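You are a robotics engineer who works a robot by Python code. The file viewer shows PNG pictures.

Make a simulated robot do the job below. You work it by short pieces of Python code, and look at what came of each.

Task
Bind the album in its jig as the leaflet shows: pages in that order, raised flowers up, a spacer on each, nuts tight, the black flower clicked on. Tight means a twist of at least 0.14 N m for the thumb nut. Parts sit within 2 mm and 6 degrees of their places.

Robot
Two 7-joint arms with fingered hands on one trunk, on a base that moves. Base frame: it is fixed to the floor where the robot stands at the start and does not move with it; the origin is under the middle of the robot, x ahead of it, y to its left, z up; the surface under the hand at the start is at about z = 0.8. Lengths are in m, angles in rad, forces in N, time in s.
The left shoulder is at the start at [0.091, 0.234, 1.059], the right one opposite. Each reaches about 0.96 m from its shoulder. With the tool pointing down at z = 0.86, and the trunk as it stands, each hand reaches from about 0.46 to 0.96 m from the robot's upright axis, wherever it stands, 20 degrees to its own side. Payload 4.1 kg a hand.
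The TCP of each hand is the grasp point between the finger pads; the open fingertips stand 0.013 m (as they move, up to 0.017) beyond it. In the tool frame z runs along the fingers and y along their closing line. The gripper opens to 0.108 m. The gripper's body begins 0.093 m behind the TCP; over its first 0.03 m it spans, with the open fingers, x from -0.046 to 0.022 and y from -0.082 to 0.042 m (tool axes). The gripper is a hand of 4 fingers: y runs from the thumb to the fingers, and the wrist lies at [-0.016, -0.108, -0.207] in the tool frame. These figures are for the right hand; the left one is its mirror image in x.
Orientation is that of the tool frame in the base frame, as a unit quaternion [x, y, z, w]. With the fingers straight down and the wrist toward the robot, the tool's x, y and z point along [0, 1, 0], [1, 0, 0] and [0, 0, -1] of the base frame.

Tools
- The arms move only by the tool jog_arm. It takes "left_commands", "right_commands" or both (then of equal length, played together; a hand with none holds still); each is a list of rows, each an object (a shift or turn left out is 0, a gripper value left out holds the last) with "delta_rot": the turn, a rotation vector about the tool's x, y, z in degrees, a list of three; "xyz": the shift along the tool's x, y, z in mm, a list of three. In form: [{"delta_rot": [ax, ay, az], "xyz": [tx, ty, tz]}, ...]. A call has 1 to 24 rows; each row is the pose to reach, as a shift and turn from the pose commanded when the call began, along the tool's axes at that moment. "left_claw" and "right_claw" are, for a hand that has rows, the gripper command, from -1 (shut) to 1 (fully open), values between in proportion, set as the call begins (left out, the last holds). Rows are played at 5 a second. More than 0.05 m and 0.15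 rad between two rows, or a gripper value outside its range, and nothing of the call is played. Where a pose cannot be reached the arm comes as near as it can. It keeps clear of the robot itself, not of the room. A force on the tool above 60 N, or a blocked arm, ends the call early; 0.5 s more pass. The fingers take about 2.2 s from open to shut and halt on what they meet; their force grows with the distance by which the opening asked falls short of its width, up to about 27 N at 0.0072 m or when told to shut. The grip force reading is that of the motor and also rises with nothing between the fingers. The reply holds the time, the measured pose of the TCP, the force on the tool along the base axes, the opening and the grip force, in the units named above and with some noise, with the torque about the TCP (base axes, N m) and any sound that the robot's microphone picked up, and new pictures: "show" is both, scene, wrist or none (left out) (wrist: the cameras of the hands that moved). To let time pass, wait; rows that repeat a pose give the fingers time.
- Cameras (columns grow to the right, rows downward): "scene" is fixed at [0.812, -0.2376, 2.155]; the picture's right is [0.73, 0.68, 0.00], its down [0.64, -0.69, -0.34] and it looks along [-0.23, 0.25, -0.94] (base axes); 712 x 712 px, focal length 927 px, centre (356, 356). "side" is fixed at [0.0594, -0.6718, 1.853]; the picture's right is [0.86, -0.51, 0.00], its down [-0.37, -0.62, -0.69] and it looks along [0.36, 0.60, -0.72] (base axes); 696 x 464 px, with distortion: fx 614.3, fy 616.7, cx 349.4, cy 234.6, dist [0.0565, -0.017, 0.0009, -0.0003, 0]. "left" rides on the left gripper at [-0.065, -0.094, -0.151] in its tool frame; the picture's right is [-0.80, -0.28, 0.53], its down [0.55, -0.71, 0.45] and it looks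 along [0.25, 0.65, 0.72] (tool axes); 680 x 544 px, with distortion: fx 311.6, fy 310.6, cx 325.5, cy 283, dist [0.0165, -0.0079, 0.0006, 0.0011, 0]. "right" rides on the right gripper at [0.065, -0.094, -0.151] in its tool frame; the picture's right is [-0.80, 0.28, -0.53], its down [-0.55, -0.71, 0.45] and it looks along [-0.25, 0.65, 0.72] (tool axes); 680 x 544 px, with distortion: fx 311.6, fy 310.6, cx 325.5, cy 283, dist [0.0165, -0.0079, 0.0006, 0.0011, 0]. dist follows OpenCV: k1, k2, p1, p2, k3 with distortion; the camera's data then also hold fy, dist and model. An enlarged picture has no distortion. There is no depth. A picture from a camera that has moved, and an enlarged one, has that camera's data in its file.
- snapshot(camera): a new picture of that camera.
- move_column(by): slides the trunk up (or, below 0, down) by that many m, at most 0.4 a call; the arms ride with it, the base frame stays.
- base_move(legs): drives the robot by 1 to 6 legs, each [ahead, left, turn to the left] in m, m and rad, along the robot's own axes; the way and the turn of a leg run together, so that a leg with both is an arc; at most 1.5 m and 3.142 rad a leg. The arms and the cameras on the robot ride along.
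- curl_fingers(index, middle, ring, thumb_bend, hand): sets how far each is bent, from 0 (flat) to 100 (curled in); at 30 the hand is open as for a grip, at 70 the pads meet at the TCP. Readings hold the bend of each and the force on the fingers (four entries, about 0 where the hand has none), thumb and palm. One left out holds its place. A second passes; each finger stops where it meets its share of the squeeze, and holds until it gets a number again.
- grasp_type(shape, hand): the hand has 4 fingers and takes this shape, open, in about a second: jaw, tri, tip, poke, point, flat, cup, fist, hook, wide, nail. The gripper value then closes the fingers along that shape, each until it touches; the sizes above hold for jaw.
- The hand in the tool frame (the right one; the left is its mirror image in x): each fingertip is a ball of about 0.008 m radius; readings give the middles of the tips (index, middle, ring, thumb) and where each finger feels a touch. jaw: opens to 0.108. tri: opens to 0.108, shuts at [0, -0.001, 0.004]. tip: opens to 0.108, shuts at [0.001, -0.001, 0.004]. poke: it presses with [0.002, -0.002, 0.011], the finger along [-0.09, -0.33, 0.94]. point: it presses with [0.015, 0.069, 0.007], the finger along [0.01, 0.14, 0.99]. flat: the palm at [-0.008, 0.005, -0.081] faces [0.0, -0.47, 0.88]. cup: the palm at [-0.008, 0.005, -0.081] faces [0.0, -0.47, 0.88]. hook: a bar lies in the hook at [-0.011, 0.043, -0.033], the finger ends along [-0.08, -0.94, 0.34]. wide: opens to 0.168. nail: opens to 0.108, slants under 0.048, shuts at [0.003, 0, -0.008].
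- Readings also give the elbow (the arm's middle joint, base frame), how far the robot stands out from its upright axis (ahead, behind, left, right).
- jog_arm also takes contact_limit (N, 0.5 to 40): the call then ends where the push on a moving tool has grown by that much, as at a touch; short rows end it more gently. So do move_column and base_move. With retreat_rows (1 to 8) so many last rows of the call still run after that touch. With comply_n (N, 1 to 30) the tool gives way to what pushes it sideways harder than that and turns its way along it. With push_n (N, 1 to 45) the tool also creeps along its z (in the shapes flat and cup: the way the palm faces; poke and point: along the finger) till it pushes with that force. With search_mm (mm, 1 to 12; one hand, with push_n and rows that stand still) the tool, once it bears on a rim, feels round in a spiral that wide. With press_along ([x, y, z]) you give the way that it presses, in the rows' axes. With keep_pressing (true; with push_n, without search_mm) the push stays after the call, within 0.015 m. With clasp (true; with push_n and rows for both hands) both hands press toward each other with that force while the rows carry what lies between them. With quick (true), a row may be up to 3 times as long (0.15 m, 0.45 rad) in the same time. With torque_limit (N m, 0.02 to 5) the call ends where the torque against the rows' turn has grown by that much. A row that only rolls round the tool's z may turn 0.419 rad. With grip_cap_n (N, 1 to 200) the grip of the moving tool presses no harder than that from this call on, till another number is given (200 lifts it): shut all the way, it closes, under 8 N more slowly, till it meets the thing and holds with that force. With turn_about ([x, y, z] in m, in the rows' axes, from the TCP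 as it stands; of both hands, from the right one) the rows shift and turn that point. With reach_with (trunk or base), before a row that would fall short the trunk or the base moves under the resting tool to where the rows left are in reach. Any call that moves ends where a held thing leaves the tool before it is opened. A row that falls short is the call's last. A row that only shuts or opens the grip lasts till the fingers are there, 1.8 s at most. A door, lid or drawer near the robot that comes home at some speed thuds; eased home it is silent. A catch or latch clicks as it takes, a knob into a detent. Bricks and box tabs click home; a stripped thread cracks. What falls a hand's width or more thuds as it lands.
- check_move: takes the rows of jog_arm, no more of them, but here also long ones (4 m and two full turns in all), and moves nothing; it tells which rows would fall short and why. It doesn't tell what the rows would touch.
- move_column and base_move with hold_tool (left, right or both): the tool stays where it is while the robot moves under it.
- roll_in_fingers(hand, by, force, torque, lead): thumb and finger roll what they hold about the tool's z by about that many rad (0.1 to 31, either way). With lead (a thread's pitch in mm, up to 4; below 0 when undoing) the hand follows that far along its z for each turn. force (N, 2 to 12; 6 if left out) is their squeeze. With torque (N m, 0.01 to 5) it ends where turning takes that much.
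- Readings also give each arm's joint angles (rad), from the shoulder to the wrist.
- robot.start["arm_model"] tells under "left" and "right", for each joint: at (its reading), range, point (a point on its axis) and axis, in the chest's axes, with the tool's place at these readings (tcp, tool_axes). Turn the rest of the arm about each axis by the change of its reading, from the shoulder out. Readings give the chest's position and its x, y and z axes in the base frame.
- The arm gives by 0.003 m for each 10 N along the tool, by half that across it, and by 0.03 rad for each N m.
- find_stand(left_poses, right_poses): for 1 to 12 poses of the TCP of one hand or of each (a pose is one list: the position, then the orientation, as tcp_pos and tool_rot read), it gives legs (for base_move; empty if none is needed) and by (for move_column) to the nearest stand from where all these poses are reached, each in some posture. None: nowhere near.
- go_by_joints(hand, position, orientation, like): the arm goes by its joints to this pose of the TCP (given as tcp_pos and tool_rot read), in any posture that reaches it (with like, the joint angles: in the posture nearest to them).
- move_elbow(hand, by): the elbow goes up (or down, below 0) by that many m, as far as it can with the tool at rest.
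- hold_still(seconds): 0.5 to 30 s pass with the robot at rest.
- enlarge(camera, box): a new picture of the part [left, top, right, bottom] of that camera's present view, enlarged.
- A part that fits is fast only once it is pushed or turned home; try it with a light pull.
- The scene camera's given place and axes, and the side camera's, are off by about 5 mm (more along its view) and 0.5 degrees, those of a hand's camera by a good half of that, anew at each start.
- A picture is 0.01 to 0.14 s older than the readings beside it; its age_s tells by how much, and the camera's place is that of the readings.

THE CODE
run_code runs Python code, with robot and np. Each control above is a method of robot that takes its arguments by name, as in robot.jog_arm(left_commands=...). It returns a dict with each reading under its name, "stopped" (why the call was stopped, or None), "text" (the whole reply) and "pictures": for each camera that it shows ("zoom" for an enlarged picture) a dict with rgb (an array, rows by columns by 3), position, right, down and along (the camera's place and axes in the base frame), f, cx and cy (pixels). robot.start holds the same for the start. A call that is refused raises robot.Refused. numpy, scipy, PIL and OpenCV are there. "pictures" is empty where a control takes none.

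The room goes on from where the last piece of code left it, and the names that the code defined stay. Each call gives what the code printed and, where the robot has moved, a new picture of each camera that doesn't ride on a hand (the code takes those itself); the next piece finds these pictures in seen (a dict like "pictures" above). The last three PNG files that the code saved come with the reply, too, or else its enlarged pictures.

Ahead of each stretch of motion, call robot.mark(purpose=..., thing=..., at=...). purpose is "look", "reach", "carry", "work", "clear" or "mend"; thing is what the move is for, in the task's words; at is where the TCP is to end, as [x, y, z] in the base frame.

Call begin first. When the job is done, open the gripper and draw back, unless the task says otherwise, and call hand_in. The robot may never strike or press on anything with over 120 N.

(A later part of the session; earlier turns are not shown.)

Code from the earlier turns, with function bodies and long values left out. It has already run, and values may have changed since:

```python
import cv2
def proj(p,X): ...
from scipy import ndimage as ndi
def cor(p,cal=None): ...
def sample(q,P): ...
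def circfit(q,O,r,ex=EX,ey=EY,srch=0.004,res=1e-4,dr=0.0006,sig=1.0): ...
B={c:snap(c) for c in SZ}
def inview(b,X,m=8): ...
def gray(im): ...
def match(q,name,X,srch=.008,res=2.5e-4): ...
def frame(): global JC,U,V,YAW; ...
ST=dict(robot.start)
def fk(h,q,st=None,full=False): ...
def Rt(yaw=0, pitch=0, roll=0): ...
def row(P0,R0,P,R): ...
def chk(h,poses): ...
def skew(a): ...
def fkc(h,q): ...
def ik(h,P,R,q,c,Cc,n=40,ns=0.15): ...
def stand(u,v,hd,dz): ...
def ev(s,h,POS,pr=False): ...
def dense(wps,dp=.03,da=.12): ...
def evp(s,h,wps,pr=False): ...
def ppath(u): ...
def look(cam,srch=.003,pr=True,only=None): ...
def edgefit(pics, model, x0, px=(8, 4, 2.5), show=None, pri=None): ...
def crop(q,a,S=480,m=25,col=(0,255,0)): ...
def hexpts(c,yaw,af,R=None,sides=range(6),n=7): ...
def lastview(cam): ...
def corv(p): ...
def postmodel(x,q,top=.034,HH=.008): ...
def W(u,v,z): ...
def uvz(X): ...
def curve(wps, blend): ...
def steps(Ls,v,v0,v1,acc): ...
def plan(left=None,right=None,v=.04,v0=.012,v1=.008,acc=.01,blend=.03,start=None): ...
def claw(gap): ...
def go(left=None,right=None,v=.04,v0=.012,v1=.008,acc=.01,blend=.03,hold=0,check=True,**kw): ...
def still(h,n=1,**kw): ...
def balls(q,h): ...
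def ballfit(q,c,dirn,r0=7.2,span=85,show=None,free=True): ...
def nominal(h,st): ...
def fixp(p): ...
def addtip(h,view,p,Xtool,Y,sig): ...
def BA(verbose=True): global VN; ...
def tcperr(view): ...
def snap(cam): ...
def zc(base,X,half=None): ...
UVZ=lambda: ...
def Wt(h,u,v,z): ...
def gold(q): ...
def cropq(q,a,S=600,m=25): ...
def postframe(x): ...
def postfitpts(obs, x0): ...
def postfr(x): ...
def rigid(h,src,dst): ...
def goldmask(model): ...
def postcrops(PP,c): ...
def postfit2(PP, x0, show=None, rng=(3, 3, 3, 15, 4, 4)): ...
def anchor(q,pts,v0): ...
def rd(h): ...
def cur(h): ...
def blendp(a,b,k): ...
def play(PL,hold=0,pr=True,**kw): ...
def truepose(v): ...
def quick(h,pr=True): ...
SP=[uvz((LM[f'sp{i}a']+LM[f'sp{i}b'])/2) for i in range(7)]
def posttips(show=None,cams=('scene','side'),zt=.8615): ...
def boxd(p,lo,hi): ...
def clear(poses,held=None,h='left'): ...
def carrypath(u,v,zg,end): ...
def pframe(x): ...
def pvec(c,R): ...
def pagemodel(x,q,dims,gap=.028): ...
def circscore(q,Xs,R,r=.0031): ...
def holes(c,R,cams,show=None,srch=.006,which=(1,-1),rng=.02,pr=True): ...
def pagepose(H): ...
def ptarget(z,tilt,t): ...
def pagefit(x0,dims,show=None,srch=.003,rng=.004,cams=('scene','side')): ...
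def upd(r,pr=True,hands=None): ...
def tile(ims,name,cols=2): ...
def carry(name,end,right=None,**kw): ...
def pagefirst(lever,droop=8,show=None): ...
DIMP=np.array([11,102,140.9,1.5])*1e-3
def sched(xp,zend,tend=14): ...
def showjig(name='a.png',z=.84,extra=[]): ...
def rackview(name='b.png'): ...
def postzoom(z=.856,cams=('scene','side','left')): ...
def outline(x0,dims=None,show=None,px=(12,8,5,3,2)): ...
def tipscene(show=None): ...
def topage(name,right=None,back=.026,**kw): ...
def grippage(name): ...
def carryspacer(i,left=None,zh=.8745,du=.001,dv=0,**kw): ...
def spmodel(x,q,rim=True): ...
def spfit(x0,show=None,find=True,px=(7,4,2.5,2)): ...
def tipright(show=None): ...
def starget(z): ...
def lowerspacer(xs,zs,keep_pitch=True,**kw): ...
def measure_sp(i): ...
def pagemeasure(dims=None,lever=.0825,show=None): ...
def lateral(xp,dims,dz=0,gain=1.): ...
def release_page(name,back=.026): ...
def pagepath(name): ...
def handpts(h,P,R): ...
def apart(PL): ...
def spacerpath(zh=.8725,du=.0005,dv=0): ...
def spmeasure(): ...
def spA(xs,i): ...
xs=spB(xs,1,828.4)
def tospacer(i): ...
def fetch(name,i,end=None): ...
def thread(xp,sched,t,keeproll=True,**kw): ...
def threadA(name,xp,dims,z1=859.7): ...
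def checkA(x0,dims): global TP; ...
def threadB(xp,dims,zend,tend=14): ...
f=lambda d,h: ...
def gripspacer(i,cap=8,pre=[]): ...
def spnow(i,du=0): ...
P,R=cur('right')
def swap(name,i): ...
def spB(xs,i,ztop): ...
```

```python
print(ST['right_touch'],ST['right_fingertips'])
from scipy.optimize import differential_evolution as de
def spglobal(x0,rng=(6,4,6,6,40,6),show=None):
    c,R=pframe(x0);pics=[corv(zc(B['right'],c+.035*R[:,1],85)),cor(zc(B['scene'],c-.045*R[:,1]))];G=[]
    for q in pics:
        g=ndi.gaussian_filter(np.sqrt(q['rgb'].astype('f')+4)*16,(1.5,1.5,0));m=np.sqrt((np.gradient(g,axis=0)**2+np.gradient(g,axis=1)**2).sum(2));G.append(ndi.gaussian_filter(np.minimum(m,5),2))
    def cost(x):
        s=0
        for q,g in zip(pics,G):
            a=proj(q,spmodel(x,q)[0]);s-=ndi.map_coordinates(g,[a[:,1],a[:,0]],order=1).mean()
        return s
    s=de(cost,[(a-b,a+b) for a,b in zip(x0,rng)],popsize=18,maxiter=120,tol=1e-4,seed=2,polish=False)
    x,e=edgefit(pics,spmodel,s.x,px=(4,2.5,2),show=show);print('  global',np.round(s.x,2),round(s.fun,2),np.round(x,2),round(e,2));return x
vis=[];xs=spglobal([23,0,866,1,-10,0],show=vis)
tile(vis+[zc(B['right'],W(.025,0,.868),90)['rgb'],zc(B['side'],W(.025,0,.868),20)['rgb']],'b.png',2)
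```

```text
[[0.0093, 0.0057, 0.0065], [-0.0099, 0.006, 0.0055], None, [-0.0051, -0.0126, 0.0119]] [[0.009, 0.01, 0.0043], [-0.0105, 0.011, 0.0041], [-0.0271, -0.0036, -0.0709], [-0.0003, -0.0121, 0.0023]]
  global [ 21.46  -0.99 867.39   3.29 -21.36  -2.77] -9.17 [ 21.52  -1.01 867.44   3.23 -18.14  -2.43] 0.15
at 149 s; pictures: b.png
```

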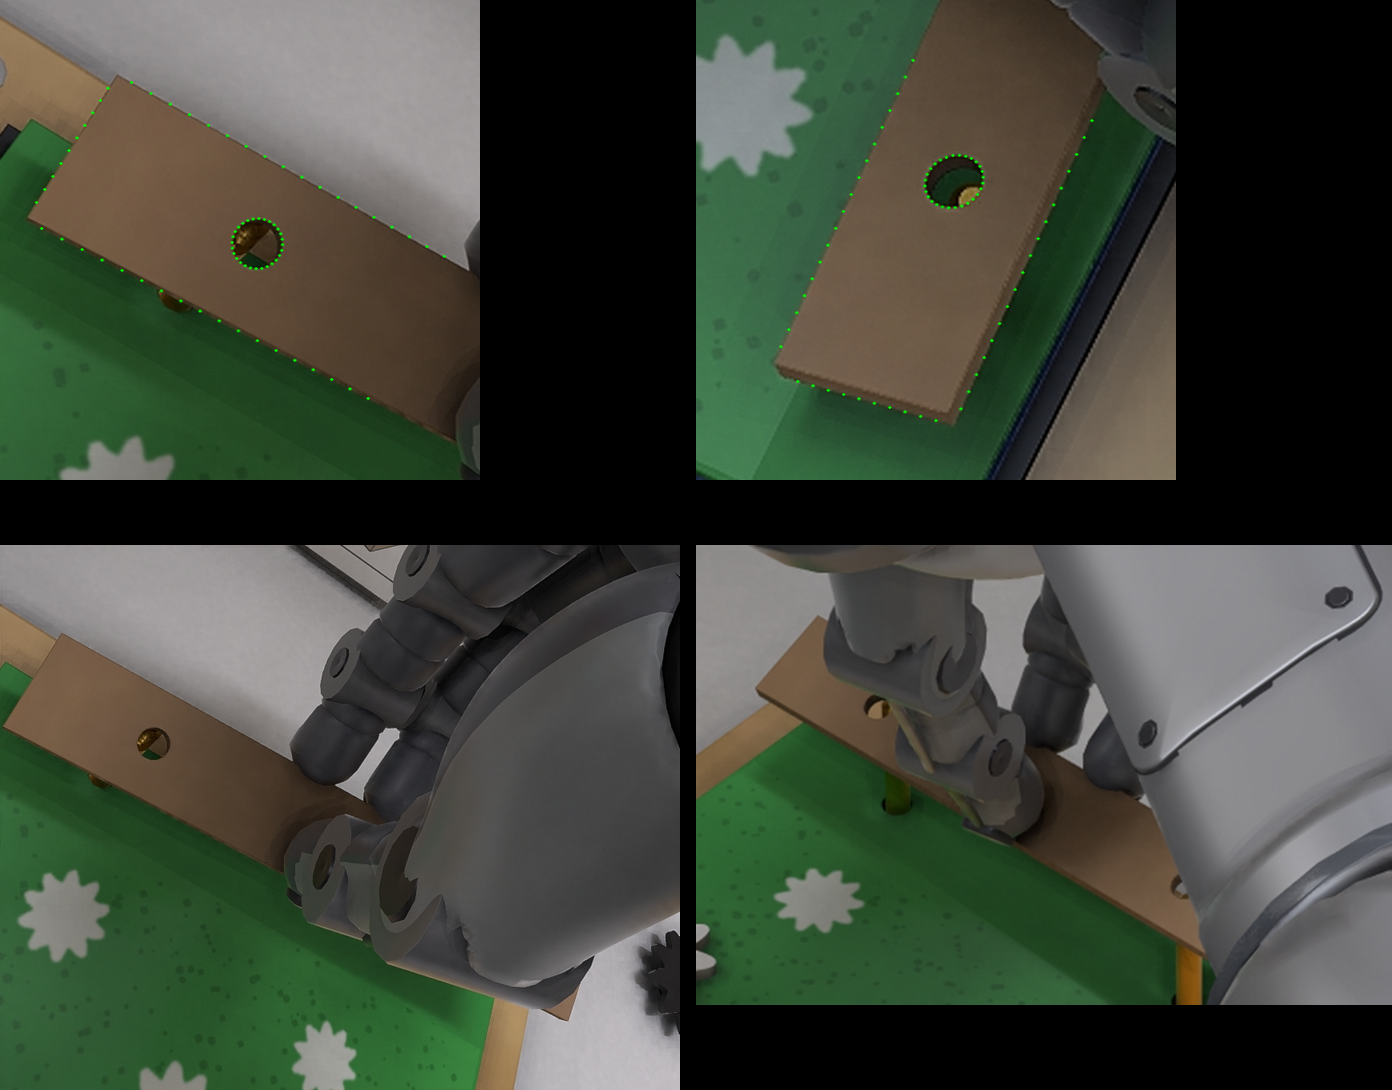

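```python
robot.mark(purpose='mend',thing='spacer 3 rolled in the pinch',at=W(.03,0,.875).tolist())
out=[]
for f_,z in((.15,869.2),(.4,869.6),(.7,869.3),(.9,868.6),(1,868.2)):
    t=xs+f_*(starget(z)-xs);t[2]=z;out.append(rigid('right',pframe(xs),pframe(t)))
play({'right':out});print(ST['right_touch'])
quick('right');vis=[];xs=spglobal(starget(868.2),(3,3,3,3,15,3),show=vis);tile(vis,'b.png',2)
```

```text
t 150.3 stopped: None {}
  right [ 32.    0.7 873.3] ypr [ -1.9 -18.3   1.6] F [-0.3  0.1  0.1] gap 0.0103 grip 8.4 [2.2, 3.7, 0.1, 0.0, 6.4] q [ 1.22  0.19 -1.02  1.02 -2.25  1.36 -2.25]
[[0.0084, 0.0049, 0.0063], [-0.0091, 0.006, 0.0065], None, [-0.0055, -0.0129, 0.0097]]
right27 ['s1', 's2', 's4', 'sp3a', 'sp3b', 'sp4a', 'sp4b']
  true-read [-0.22  0.08  0.88]
  true-est [ 0.17  0.39 -0.1 ]
  global [ 24.97   0.65 867.56   0.41  -2.14  -0.19] -8.55 [ 24.98   0.62 867.63   0.46  -1.29  -0.04] 0.19
at 150 s; pictures: scene, side, b.png
```

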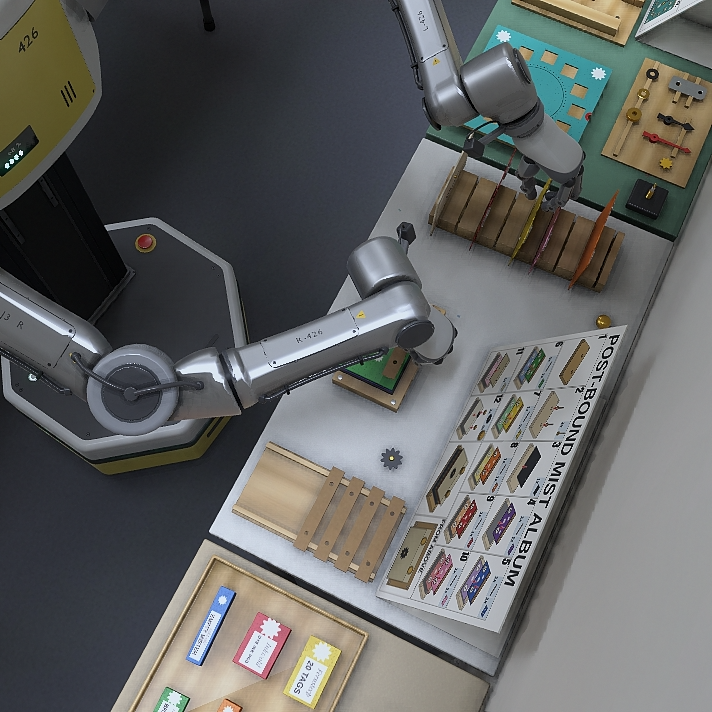

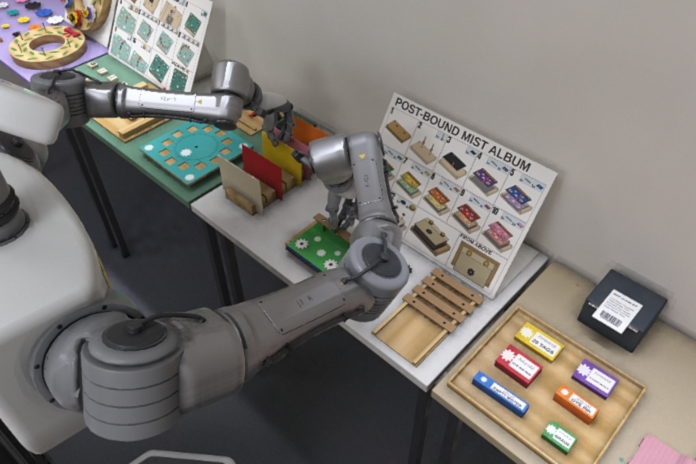

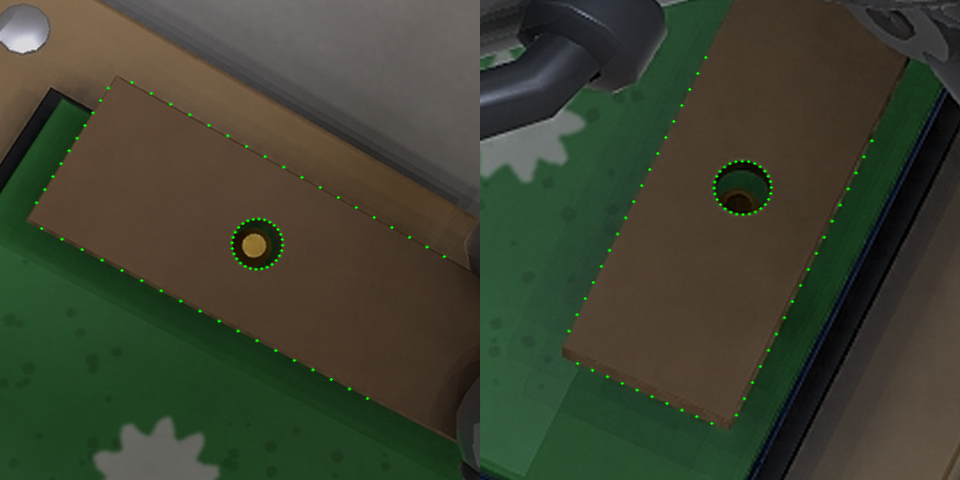

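```python
def spB(xs,i,ztop,zend=None):
    off=uvz(cur('right')[0])[2]*1e3-xs[2];zend=zend or ztop+14.3-off
    r=lowerspacer(xs,[xs[2]-.5]+[z for z in(858.5,856.5,854,851,847,843) if z>zend+1.5]+[zend],contact_limit=2.5);assert not r['stopped']
    quick('right',False);vis=[];t=starget(zend)
    xs=spfit(t,vis,find=False,px=(8,5,3,2));tile(vis,'b.png',2);assert abs(xs[2]-zend)<2 and abs(xs[5])<2.5
    robot.mark(purpose='clear',thing=f'spacer {i+1}',at=W(.025,0,.895).tolist())
    still('right',1,right_claw=claw(.0235))
    quick('right',False);xs=spfit(starget(ztop+3),vis,find=False,px=(8,5,3,2));tile(vis,'b.png',4);return xs
xs=spA(xs,2);xs=spB(xs,2,832.9,zend=844)
```

```text
t 151.4 stopped: None {}
  right [ 32.    0.  867.9] ypr [ -2.3 -18.4   1.5] F [0.1 0.2 0.2] gap 0.0103 grip 7.8 [2.2, 3.7, 0.0, 0.1, 6.4] q [ 1.22  0.19 -1.03  1.01 -2.26  1.35 -2.24]
  spacer [ 25.06   0.26 860.5    0.16   0.     0.  ] [ 25.68  -0.14 860.79  -0.02   0.16  -0.17] 0.17
  off [ 0.62 -0.4   0.29 -0.17  0.16 -0.17]
t 153.0 stopped: stopped in row 5 (right hand): the force on the tool changed by as much as was asked; the commanded pose now lies on the row's line, as far along as the tool got {'stopped in row 5 (right hand)': "the force on the tool changed by as much as was asked; the commanded pose now lies on the row's line, as far along as the tool got"}
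  right [ 31.6   1.6 862.9] ypr [ -1.9 -18.5   1.9] F [-0.1  0.3 -0.6] gap 0.0098 grip 7.7 [2.6, 3.6, 0.0, 0.1, 6.8] q [ 1.2   0.18 -1.01  1.01 -2.27  1.35 -2.26]
Traceback (most recent call last):
  File "code76", line 9, in <module>
    xs=spA(xs,2);xs=spB(xs,2,832.9,zend=844)
                    ~~~^^^^^^^^^^^^^^^^^^^^^
  File "code76", line 3, in spB
    r=lowerspacer(xs,[xs[2]-.5]+[z for z in(858.5,856.5,854,851,847,843) if z>zend+1.5]+[zend],contact_limit=2.5);assert not r['stopped']
                                                                                                                         ^^^^^^^^^^^^^^^^
AssertionError
at 153 s; pictures: scene, side, b.png
```

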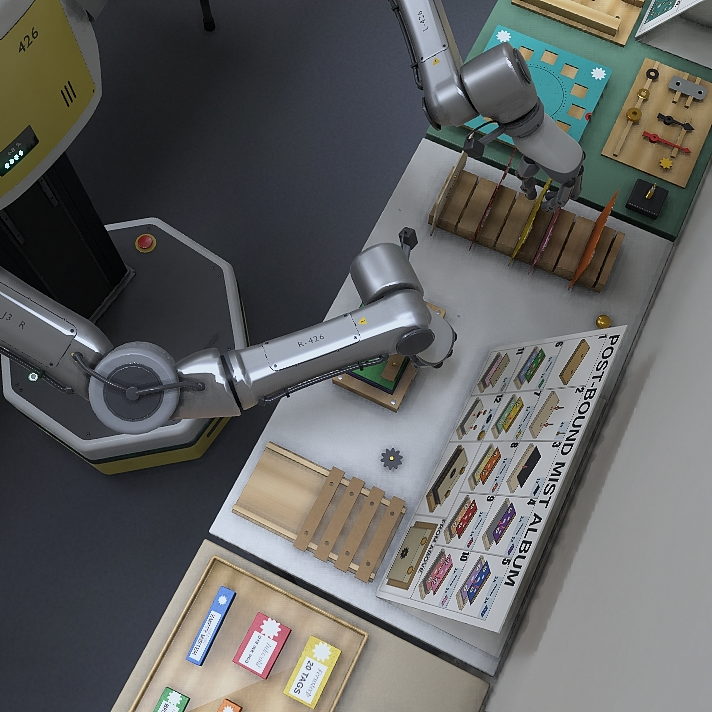

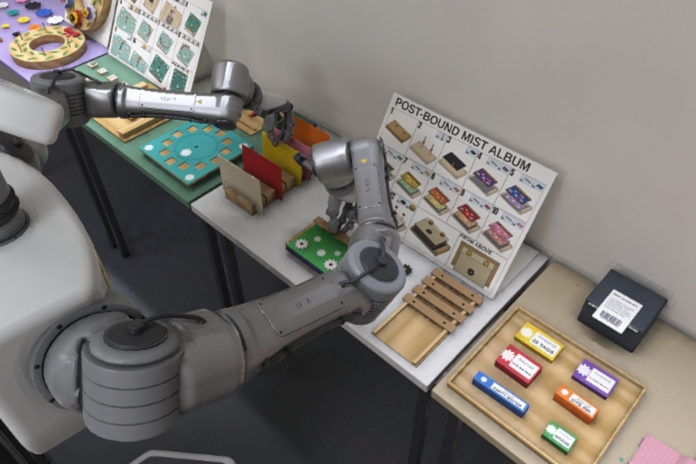

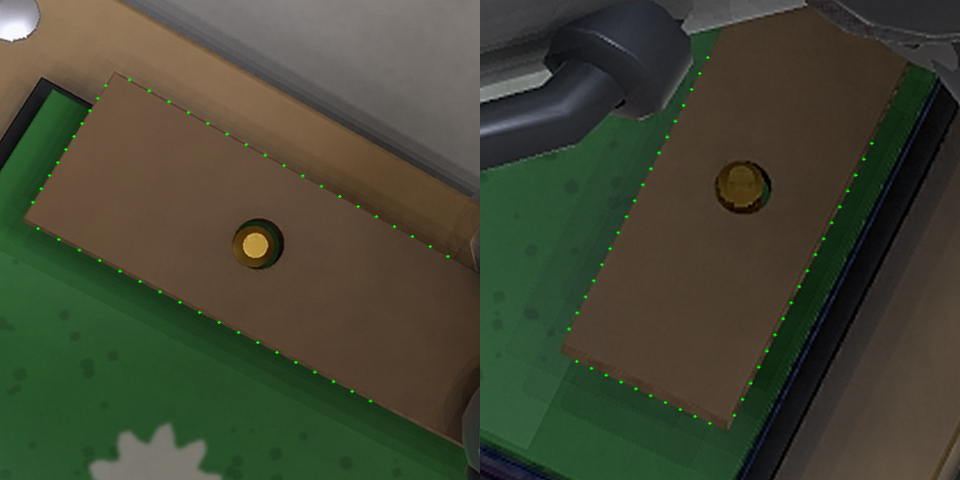

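```python
print(ST['right_touch']);quick('right');vis=[]
def spglobal(x0,rng=(6,4,6,6,40,6),show=None,rim=True):
    c,R=pframe(x0);pics=[corv(zc(B['right'],c+.035*R[:,1],85)),cor(zc(B['scene'],c-.045*R[:,1]))];G=[]
    for q in pics:
        g=ndi.gaussian_filter(np.sqrt(q['rgb'].astype('f')+4)*16,(1.5,1.5,0));m=np.sqrt((np.gradient(g,axis=0)**2+np.gradient(g,axis=1)**2).sum(2));G.append(ndi.gaussian_filter(np.minimum(m,5),2))
    def cost(x):
        s=0
        for q,g in zip(pics,G):
            a=proj(q,spmodel(x,q,rim)[0]);s-=ndi.map_coordinates(g,[a[:,1],a[:,0]],order=1).mean()
        return s
    s=de(cost,[(a-b,a+b) for a,b in zip(x0,rng)],popsize=18,maxiter=120,tol=1e-4,seed=2,polish=False)
    x,e=edgefit(pics,lambda x,q:spmodel(x,q,rim),s.x,px=(4,2.5,2),show=show);print('  global',np.round(s.x,2),round(s.fun,2),np.round(x,2),round(e,2));return x
xs=spglobal(starget(857),(2,2,3,2,12,4),show=vis)
for cam,v0 in(('right',.04),('scene',-.04)):
    X=W(.025,v0,.859);q=corv(zc(B[cam],X));vis.append(cropq(q,proj(q,np.array([X+.006*U,X-.006*U,X+.006*V,X-.006*V])),S=480,m=5)['rgb'])
    y,r,e,_=circfit(q,W(.025,v0,.8625),.00148,srch=.003,dr=.0003,res=5e-5,sig=2.);print(uvz(y)*1e3,r)
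tile(vis,'b.png',2)
```

```text
[[0.0086, 0.0037, 0.0054], [-0.0098, 0.0055, 0.0057], None, [-0.0059, -0.0137, 0.0107]]
right29 ['s1', 's2', 's4', 'sp3a', 'sp3b', 'sp4a']
  true-read [-1.01 -0.63  0.38]
  true-est [-1.01 -0.63  0.38]
  global [ 23.68   0.69 858.22   1.08  10.18   2.32] -8.9 [ 23.84   0.65 858.17   0.89  10.27   0.99] 0.34
[ 23.9027  40.2748 862.5   ] 0.0014912583117581047
[ 25.9437 -42.1465 862.5   ] 0.001602279512365324
at 153 s; pictures: b.png
```

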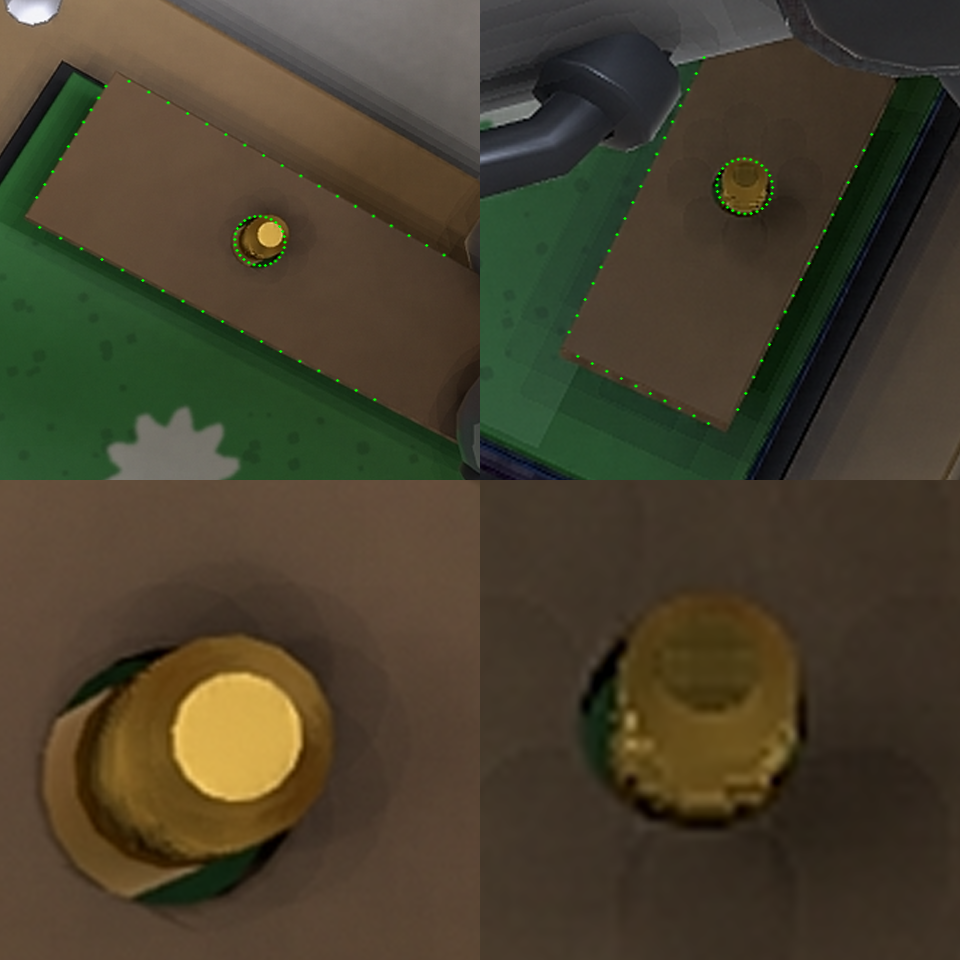

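```python
robot.mark(purpose='mend',thing='spacer 3 caught on the posts',at=W(.028,0,.864).tolist())
out=[]
for f_,z in((.4,858.7),(.8,858.9),(1,858.9)):
    t=xs+f_*(starget(z)-xs);t[2]=z;out.append(rigid('right',pframe(xs),pframe(t)))
play({'right':out});print(ST['right_touch'])
def spcheck(z,rng=(2,2,2,2,12,3)):
    quick('right',False);vis=[];xs=spglobal(starget(z),rng,show=vis,rim=False)
    for cam,v0 in(('right',.04),('scene',-.04)):
        X=W(.025,v0,z*1e-3);q=corv(zc(B[cam],X));vis.append(cropq(q,proj(q,np.array([X+.007*U,X-.007*U,X+.007*V,X-.007*V])),S=480,m=5)['rgb'])
    tile([cv2.resize(v,(400,400)) for v in vis],'b.png',4);return xs
xs=spcheck(858.9)
```

```text
t 153.9 stopped: None {}
  right [ 31.8   1.8 866.2] ypr [-2.3 -8.2  1.5] F [-0.3  0.5  0.2] gap 0.0098 grip 7.8 [2.2, 3.8, 0.0, 0.0, 6.7] q [ 1.18  0.24 -1.08  1.21 -2.42  1.32 -2.08]
[[0.0089, 0.0044, 0.0059], [-0.0102, 0.0043, 0.0055], None, [-0.0053, -0.0138, 0.0115]]
  global [ 24.55   0.73 857.61   0.36 -11.94  -0.86] -8.34 [ 24.58   0.57 857.67   0.34  -9.18  -0.17] 0.16
at 154 s; pictures: scene, side, b.png
```

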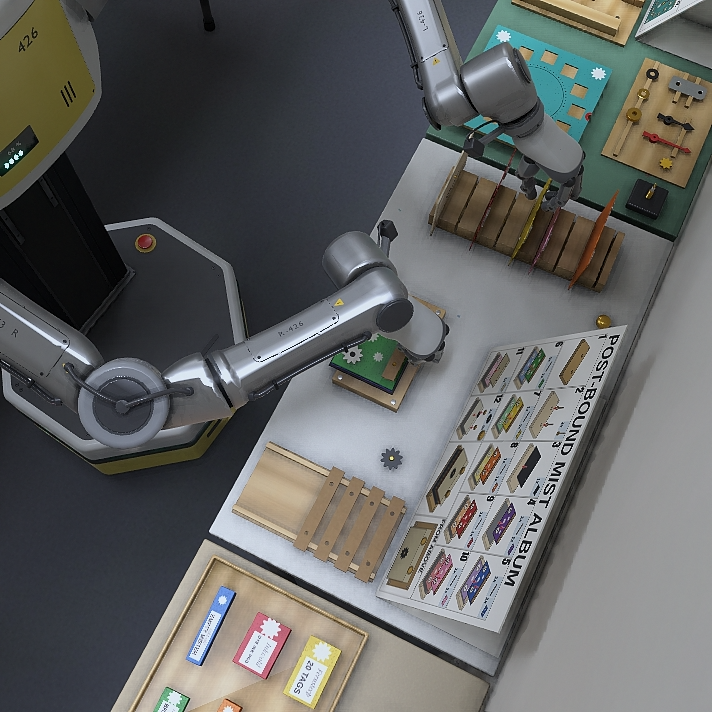

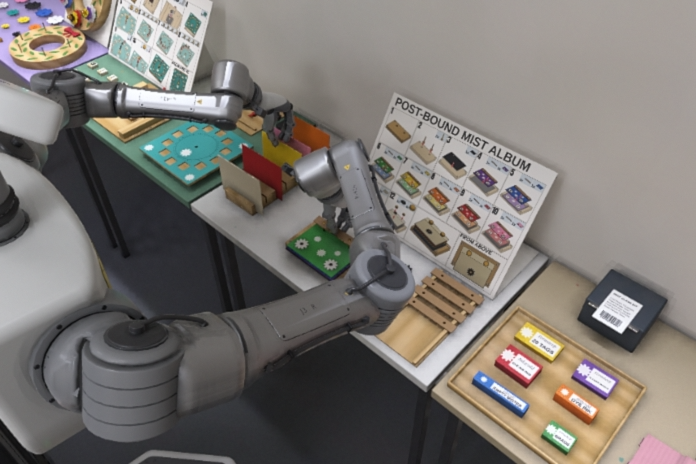

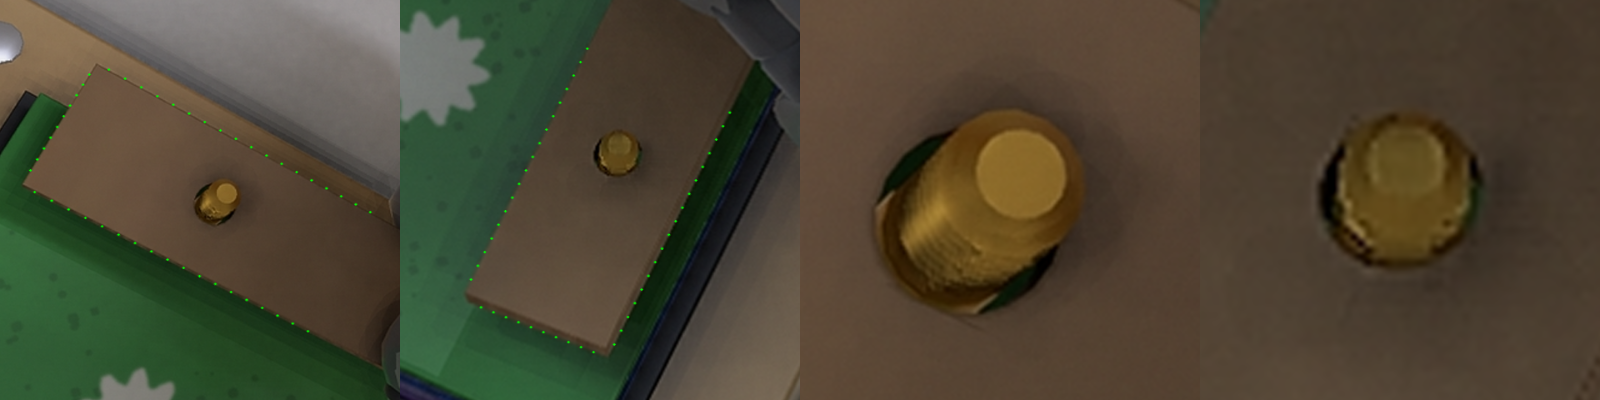

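```python
robot.mark(purpose='carry',thing='spacer 3 onto the posts',at=W(.03,0,.852).tolist())
out=[]
for z,pt in((857.3,-8),(856,-7),(854.3,-6),(852,-5),(848,-4),(844.5,-4)):
    t=starget(z);t[4]=pt;t[0]+=1.5*np.sin(np.radians(pt));out.append(rigid('right',pframe(xs),pframe(t)))
r=play({'right':out},contact_limit=2.5);assert not r['stopped']
xs=spcheck(844.5);assert abs(xs[2]-844.5)<2
robot.mark(purpose='clear',thing='spacer 3',at=W(.025,0,.895).tolist())
still('right',1,right_claw=claw(.0235));print(ST.get('right_touch'))
xs=spcheck(835.9,(2,2,2,2,4,2))
```

```text
t 155.6 stopped: None {}
  right [ 32.4   0.1 851.1] ypr [ -2.9 -13.    1.3] F [ 0.  -0.2  0.1] gap 0.0102 grip 8.4 [1.9, 3.9, 0.0, 0.1, 6.5] q [ 1.18  0.21 -1.06  1.09 -2.36  1.31 -2.15]
  global [ 25.99   0.38 846.38   0.01   3.42  -3.  ] -8.62 [ 26.34  -0.1  845.72  -0.44   3.75  -4.83] 0.21
t 157.1 stopped: None {'right_mean force': [-0.12, -0.22, 0.06]}
  right [ 32.5  -0.  851.2] ypr [ -2.9 -12.9   1.2] F [-0.5  0.3 -0.1] gap 0.0253 grip 0.1 [0.0, 0.0, 0.0, 0.0, 0.1] q [ 1.19  0.21 -1.06  1.09 -2.36  1.31 -2.15]
None
  global [ 25.28  -0.31 835.56  -0.25  -0.23  -0.75] -9.45 [ 25.73  -0.49 835.94  -0.78   8.17  -2.08] 0.27
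at 157 s; pictures: scene, side, b.png
```

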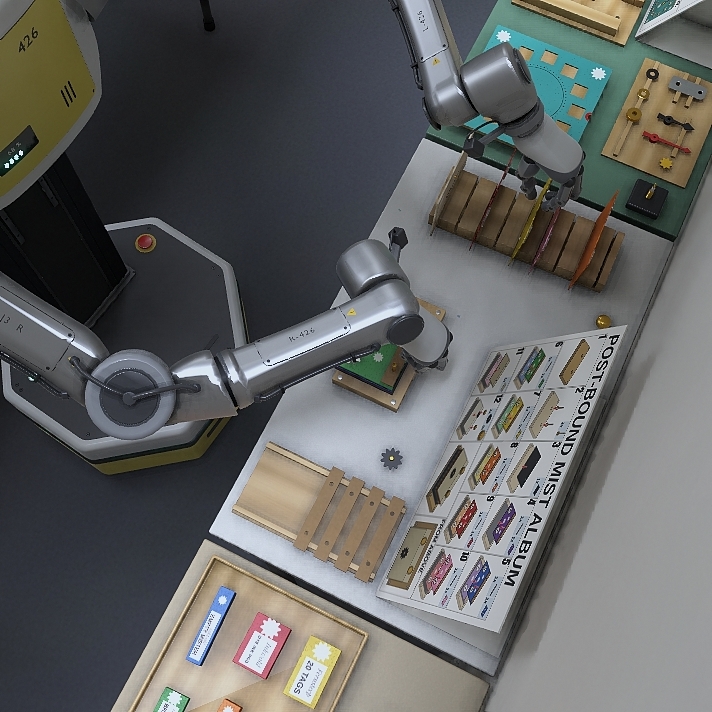

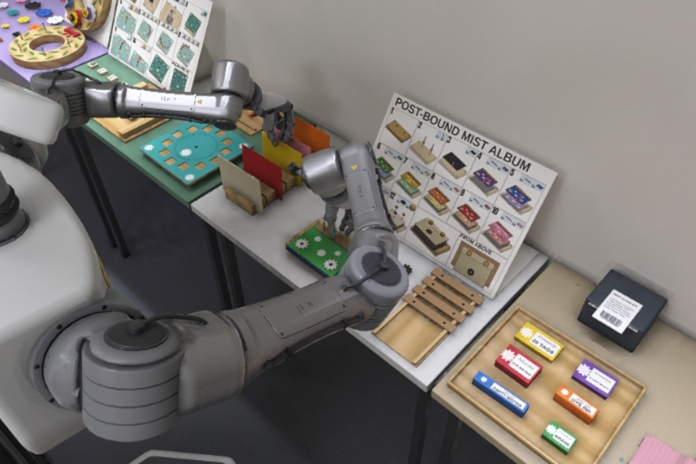

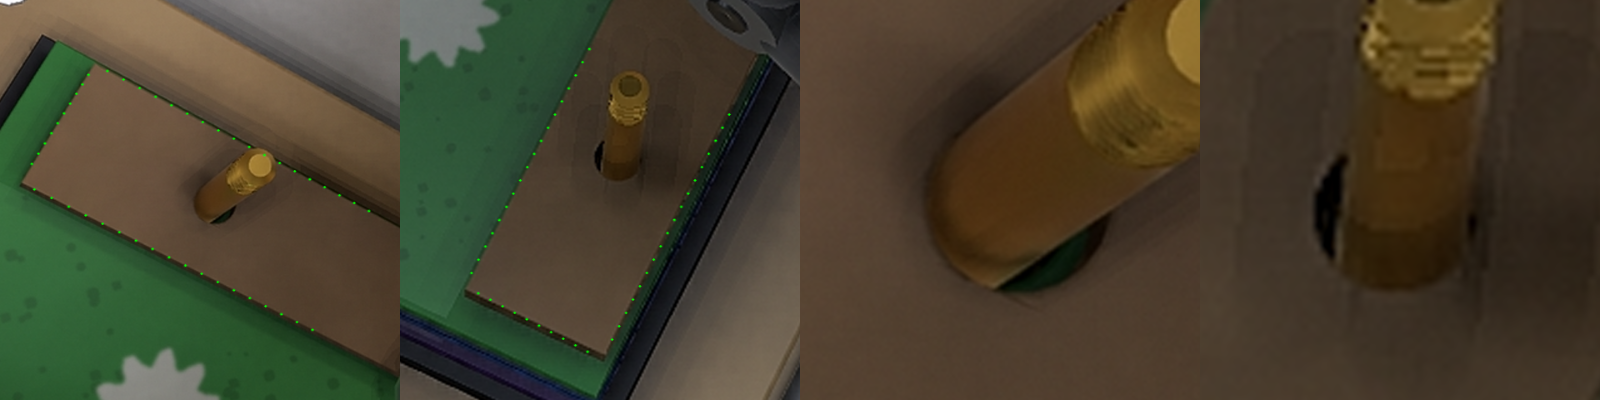

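```python
def pageness(q,c,Rp,tol=.075):
    im=cv2.GaussianBlur(q['rgb'].astype('f'),(0,0),.7)+6;ch=im/im.sum(2,keepdims=True)
    P=np.array([c+a*Rp[:,0]+b*Rp[:,1] for a in(-.02,-.008,.003) for b in(-.062,-.02,0,.02,.062)]);a=proj(q,P).round().astype(int)
    a=a[(a[:,0]>=0)&(a[:,1]>=0)&(a[:,0]<im.shape[1])&(a[:,1]<im.shape[0])]
    ref=np.median(ch[a[:,1],a[:,0]],0);lum=np.median(im.sum(2)[a[:,1],a[:,0]])
    m=np.clip(1.5-np.linalg.norm(ch-ref,axis=2)/tol,0,1)*np.clip(im.sum(2)/lum*3.3-.8,0,1)
    o=dict(q);o['rgb']=(q['rgb']*(.25+.75*m[...,None])*1.0+m[...,None]*40).clip(0,255).astype('uint8');return o
def outline(x0,dims=None,show=None,px=(12,8,5,3,2),color=True):
    dims=DIMP if dims is None else dims
    c,Rp=pframe(x0);raw=[cor(zc(B['scene'],c-Rp[:,0]*.04,66)),cor(zc(B['side'],c-Rp[:,0]*.04,39))]
    m=lambda x,q:tuple(a[40:] for a in pagemodel(x,q,dims));x=x0
    if color:x,e=edgefit([pageness(q,c,Rp) for q in raw],m,x0,px=(16,10,6,3))
    xs,e=edgefit(raw,m,x,px=(3,2) if color else px,show=show);print('  outline',np.round(xs,2),round(e,2));return xs
def threadA(name,xp,dims,z1=859.7):
    robot.mark(purpose='carry',thing=name+' onto the posts',at=W(-.06,0,.87).tolist())
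    tl=float(np.clip(xp[4],5.5,10));t=dims[3]*1e3;zh=862.5+t+2.3
    d=xp-ptarget(xp[2],xp[4],dims[3]);big=np.hypot(d[0],d[1])+abs(d[3])*1.5+max(abs(xp[5])-1.2,0)+abs(xp[4]-tl)*.3;print('  off',np.round(d,2))
    if big>1.0 or xp[2]>873:
        zs=[z for z in(874,869.5) if zh+1.5<z<xp[2]-1.5]+[zh]
        thread(xp,[(z,tl) for z in zs],dims[3]);x0=ptarget(zh,tl,dims[3]);xp=outline(x0,dims);print('  off',np.round(xp-x0,2));tl=xp[4]
    zs=[xp[2]-.5]+[z for z in(867.5,865,862.5) if z<xp[2]-2]+[min(z1,xp[2]-1)]
    r=thread(xp,[(z,tl) for z in zs],dims[3],contact_limit=3);assert not r['stopped']
    return checkA(ptarget(z1,tl,dims[3]),dims)
def tospacer(i):
    P,R=cur('right');u,v,z=SP[i];ut=u+.0143-.0189 if i<6 else u-.02
    return [(W(*(uvz(P)[:2]),.895),blendp((P,R),(P,Rt()),.4)[1]),(W(min(ut,.05)*.6+.01,-.17,.905),Rt()),(W(ut,v+.015,.88),Rt()),(W(ut,v,.84),Rt())]
rackview('a.png');print(uvz(cur('left')[0]))
fetch('yellow',3,end=(W(-.060,0,.885),Rt(0,90)))
xp=pagemeasure()
xp=threadA('yellow page',xp,DIMP)
```

```text
[0.1155 0.2812 0.9211]
t 159.2 stopped: None {}
  left [116.1 280.8 903.7] ypr [ 1.5  0.1 -0.1] F [-1.1  0.7  1.4] gap 0.0092 grip 0.1 [0.1, 1.0, 0.0, 0.0, 0.0] q [ 0.66  1.11 -0.83  1.77  0.68 -1.08  1.03]
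t 160.1 stopped: None {'left_mean force': [-0.49, 0.14, 0.27]}
  left [116.1 280.7 903.2] ypr [ 1.4  0.1 -0.2] F [-0.4 -0.4  0.8] gap 0.0002 grip 14.9 [1.8, 3.3, 0.0, 0.0, 5.1] q [ 0.66  1.11 -0.83  1.77  0.68 -1.08  1.03]
[[-0.0098, 0.0073, 0.0035], [0.0098, 0.0062, 0.004], [0.0265, -0.007, -0.0613], [-0.0009, -0.0072, 0.0028]] [[-0.0093, 0.0007, 0.0035], [0.0097, -0.0004, 0.0043], None, [-0.001, -0.0007, 0.0024]]
  apart (np.float64(0.057), 9, 20)
  clear {'pink': (0.015, 0), 'table': (0.006, 0)}
t 165.7 stopped: None {}
  left [-60.2   0.5 884.5] ypr [-0.3 90.  -0.1] F [-0.4  0.5 -0.7] gap 0.0002 grip 14.9 [6.9, 5.6, 0.1, 0.0, 12.7] q [ 0.48  0.47 -1.41  1.34 -1.61 -1.73  2.17]
  right [  13.1 -274.   838.4] ypr [ 0.1 -0.1  0.2] F [ 0.1 -0.4 -0.6] gap 0.0247 grip 0.1 [0.0, 0.0, 0.0, 0.0, 0.0] q [ 0.94  0.84 -1.07  1.58 -2.41  1.02 -2.24]
  hole [ 22.87  41.48 873.36] res [0.03 0.03] [[6.1, 0.02], [6.06, 0.06]]
  hole [ 24.18 -38.14 881.35] res [0.02 0.02] [[6.12, 0.02], [6.1, 0.06]]
  page [ 23.52   1.67 877.36   0.4    5.4   -5.75] [ 23.51   1.67 877.35   0.34   6.29  -5.78] pitch 80.03 res 0.22
  off [-1.63  1.41  0.    0.18  0.   -5.78]
t 166.8 stopped: None {}
  left [-59.3   1.2 873.1] ypr [-0.6 90.1  4.7] F [ 2.   0.7 -1. ] gap 0.0002 grip 15.0 [6.9, 5.6, 0.1, 0.0, 12.6] q [ 0.48  0.48 -1.43  1.31 -1.63 -1.7   2.14]
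  outline [ 25.09   1.11 866.58   0.3    6.08  -1.07] 0.17
  off [-0.06  0.85  0.28  0.14 -0.21 -1.07]
t 167.9 stopped: None {}
  left [-59.4  -0.5 867.7] ypr [-0.8 90.2  4.6] F [0.1 1.1 0.8] gap 0.0002 grip 14.9 [6.2, 5.7, 0.0, 0.0, 11.9] q [ 0.48  0.47 -1.43  1.28 -1.63 -1.7   2.15]
  tip L [ 24.46  40.21 862.5 ] 2.96 0.02  tip R [ 25.28 -39.84 862.5 ] 2.99 0.01
  outline [ 24.6    0.98 859.91   0.9    6.    -1.34] 0.13
  off target [-0.54  0.72  0.21  0.74  0.   -1.34]
at 168 s; pictures: scene, side, a.png, b.png
```

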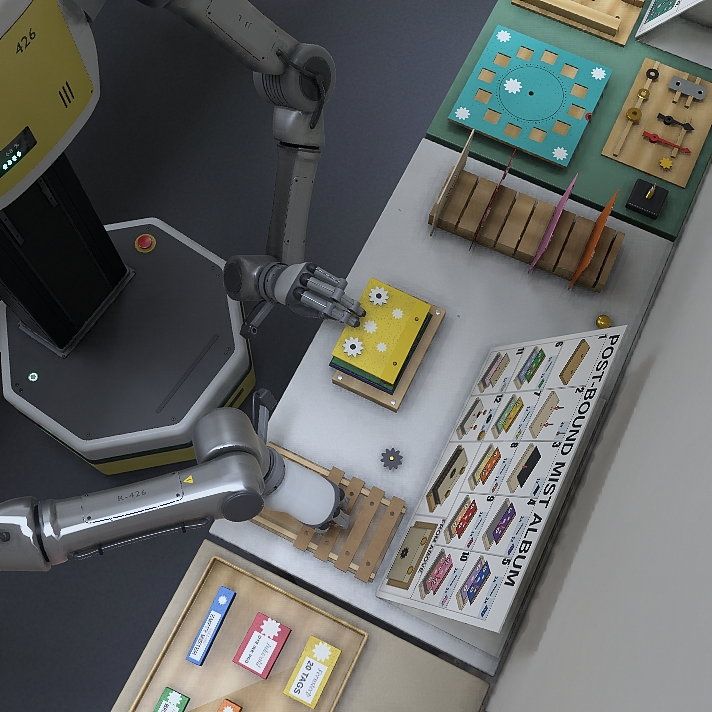

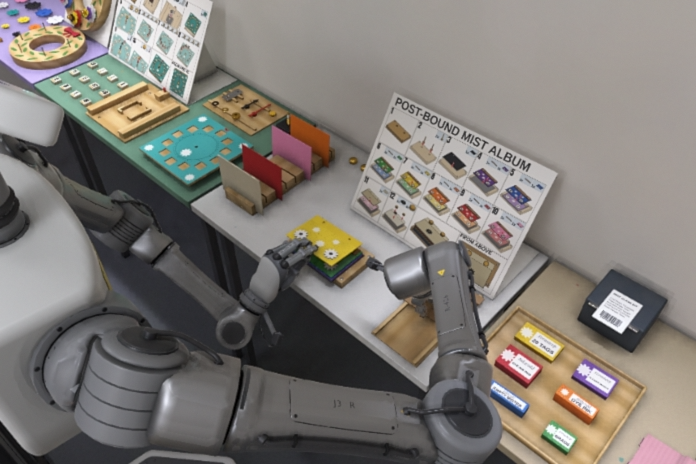

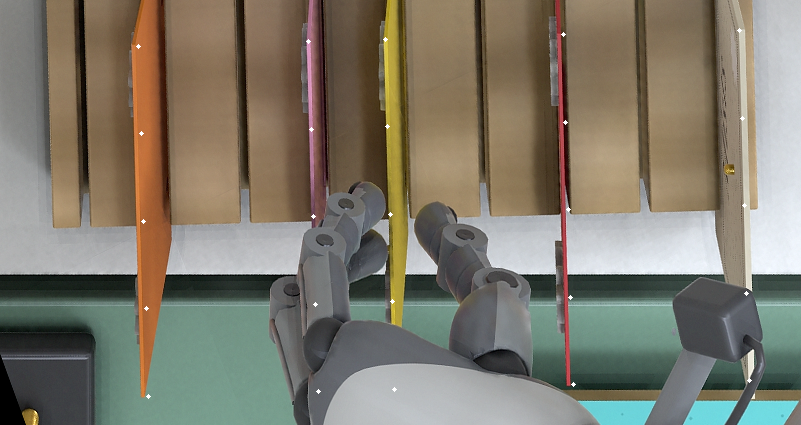

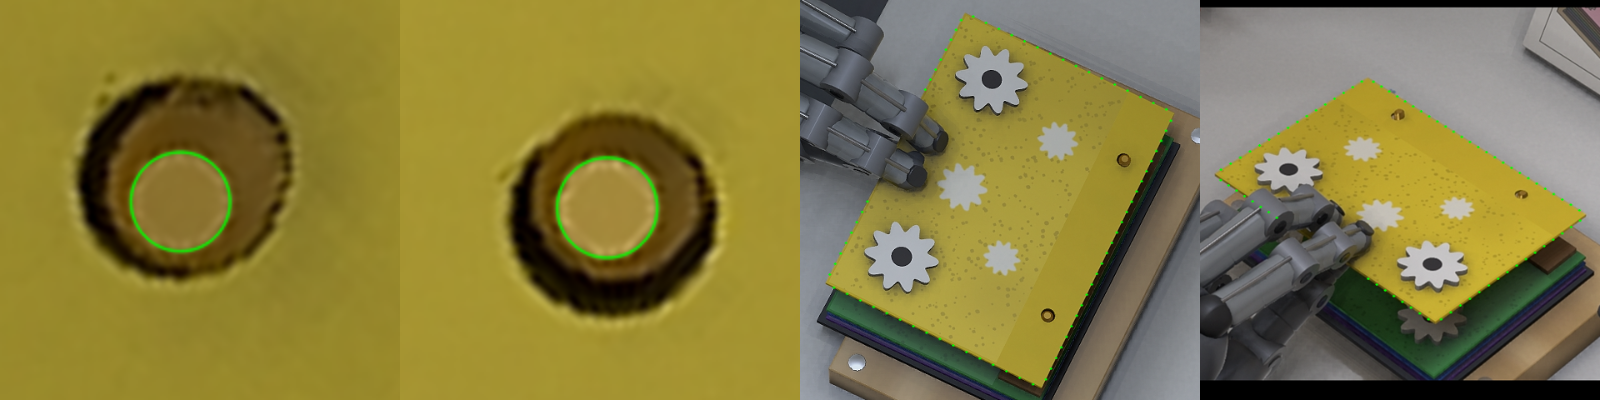

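```python
def threadB(xp,dims,zend,tend=14):
    t0=xp[4];zs=[xp[2]-.3]+[z for z in(858,856.5,854.5,852.5,850,847,843.5,840) if zend+1.2<z<xp[2]-1]+[zend]
    zt=min(854.5,zend+14,xp[2]) if zend<849 else xp[2]-1
    sc=[(z,t0+(tend-t0)*float(np.clip((zt-z)/(zt-zend),0,1))) for z in zs]
    r=thread(xp,sc,dims[3],contact_limit=3);assert not r['stopped']
    showjig(z=zend*1e-3);x=outline(ptarget(zend,tend,dims[3]),dims);return x
xp=threadB(xp,DIMP,842.5)
```

```text
t 170.1 stopped: None {}
  left [-56.7  -1.6 861.6] ypr [-2.7 82.2  4.5] F [1.3 0.4 1.1] gap 0.0002 grip 15.6 [0.0, 0.0, 0.1, 0.0, 0.1] q [ 0.46  0.51 -1.42  1.4  -1.54 -1.61  2.11]
  outline [ 25.62   0.37 847.46   0.04  12.25  -7.1 ] 0.31
at 171 s; pictures: scene, side, a.png
```

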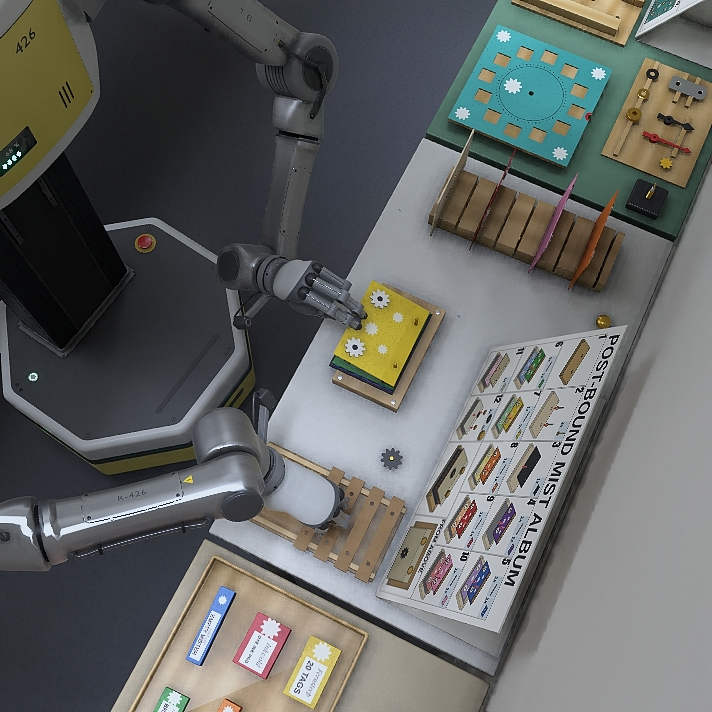

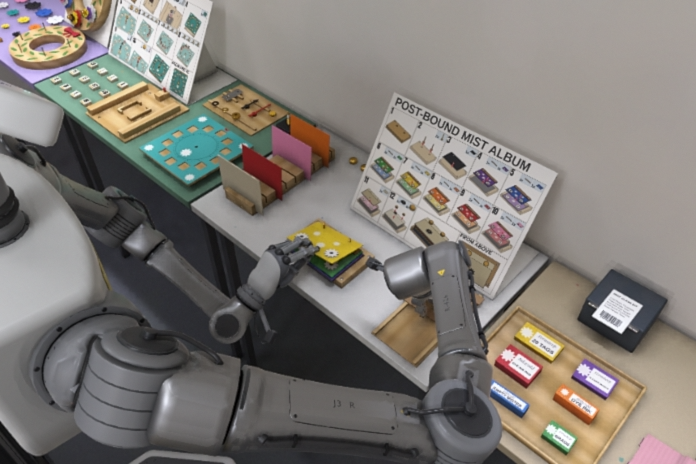

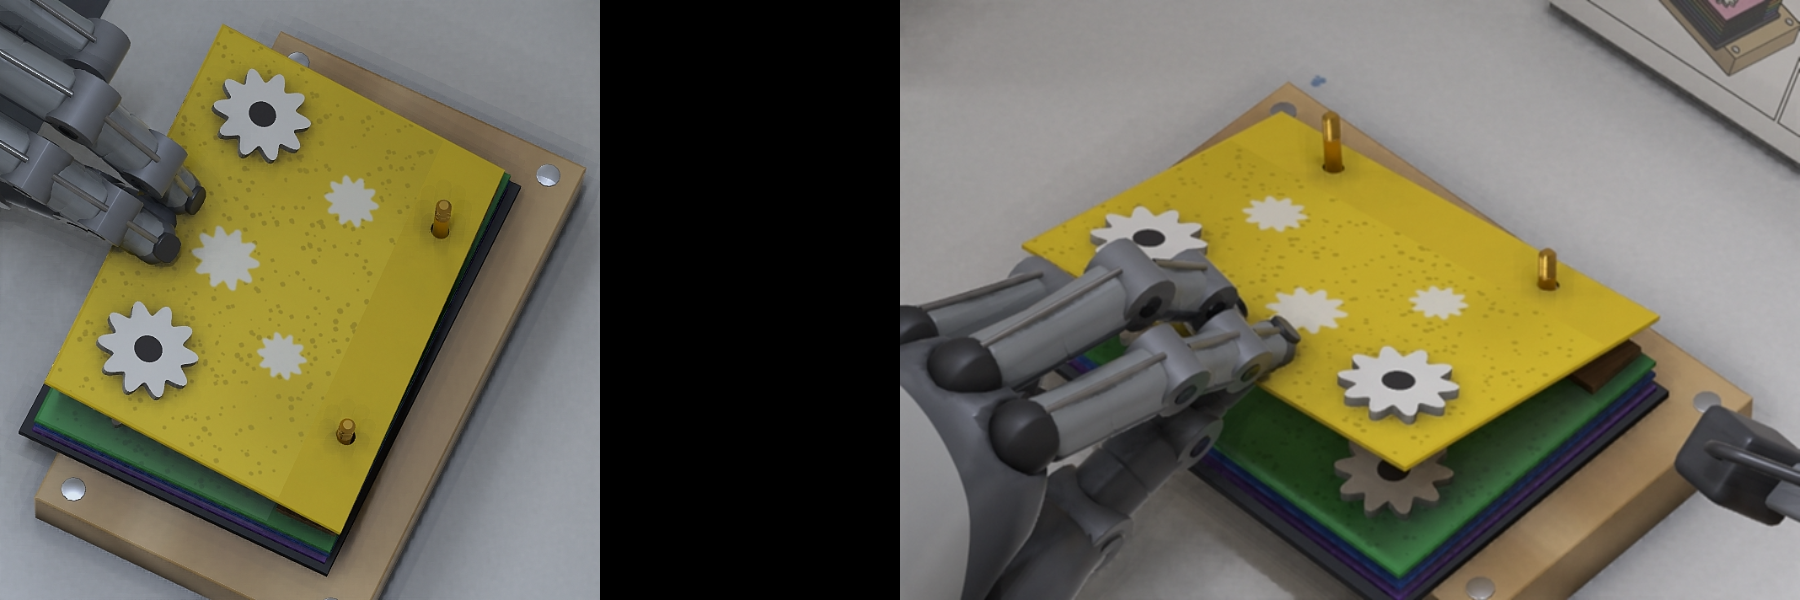

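```python
print(ST.get('left_touch'),ST['left_fingertips'])
showjig(z=.845);vis=[];xp=outline(xp,DIMP,vis);TP=tipscene()
B['left']=snap('left');tile([zc(B['left'],rd('left')[0],70)['rgb'],zc(B['side'],rd('left')[0],20)['rgb']],'b.png')
```

```text
None [[-0.0089, 0.007, 0.0038], [0.0101, 0.0031, 0.0024], [0.0271, -0.0043, -0.0706], [-0.0028, -0.0013, 0.0]]
  outline [ 25.6    0.35 847.46   0.03  12.25  -7.09] 0.3
  tip L [ 24.68  40.21 862.5 ] 2.99 0.02  tip R [ 26.22 -39.72 862.5 ] 3.0 0.02
at 171 s; pictures: a.png, b.png
```

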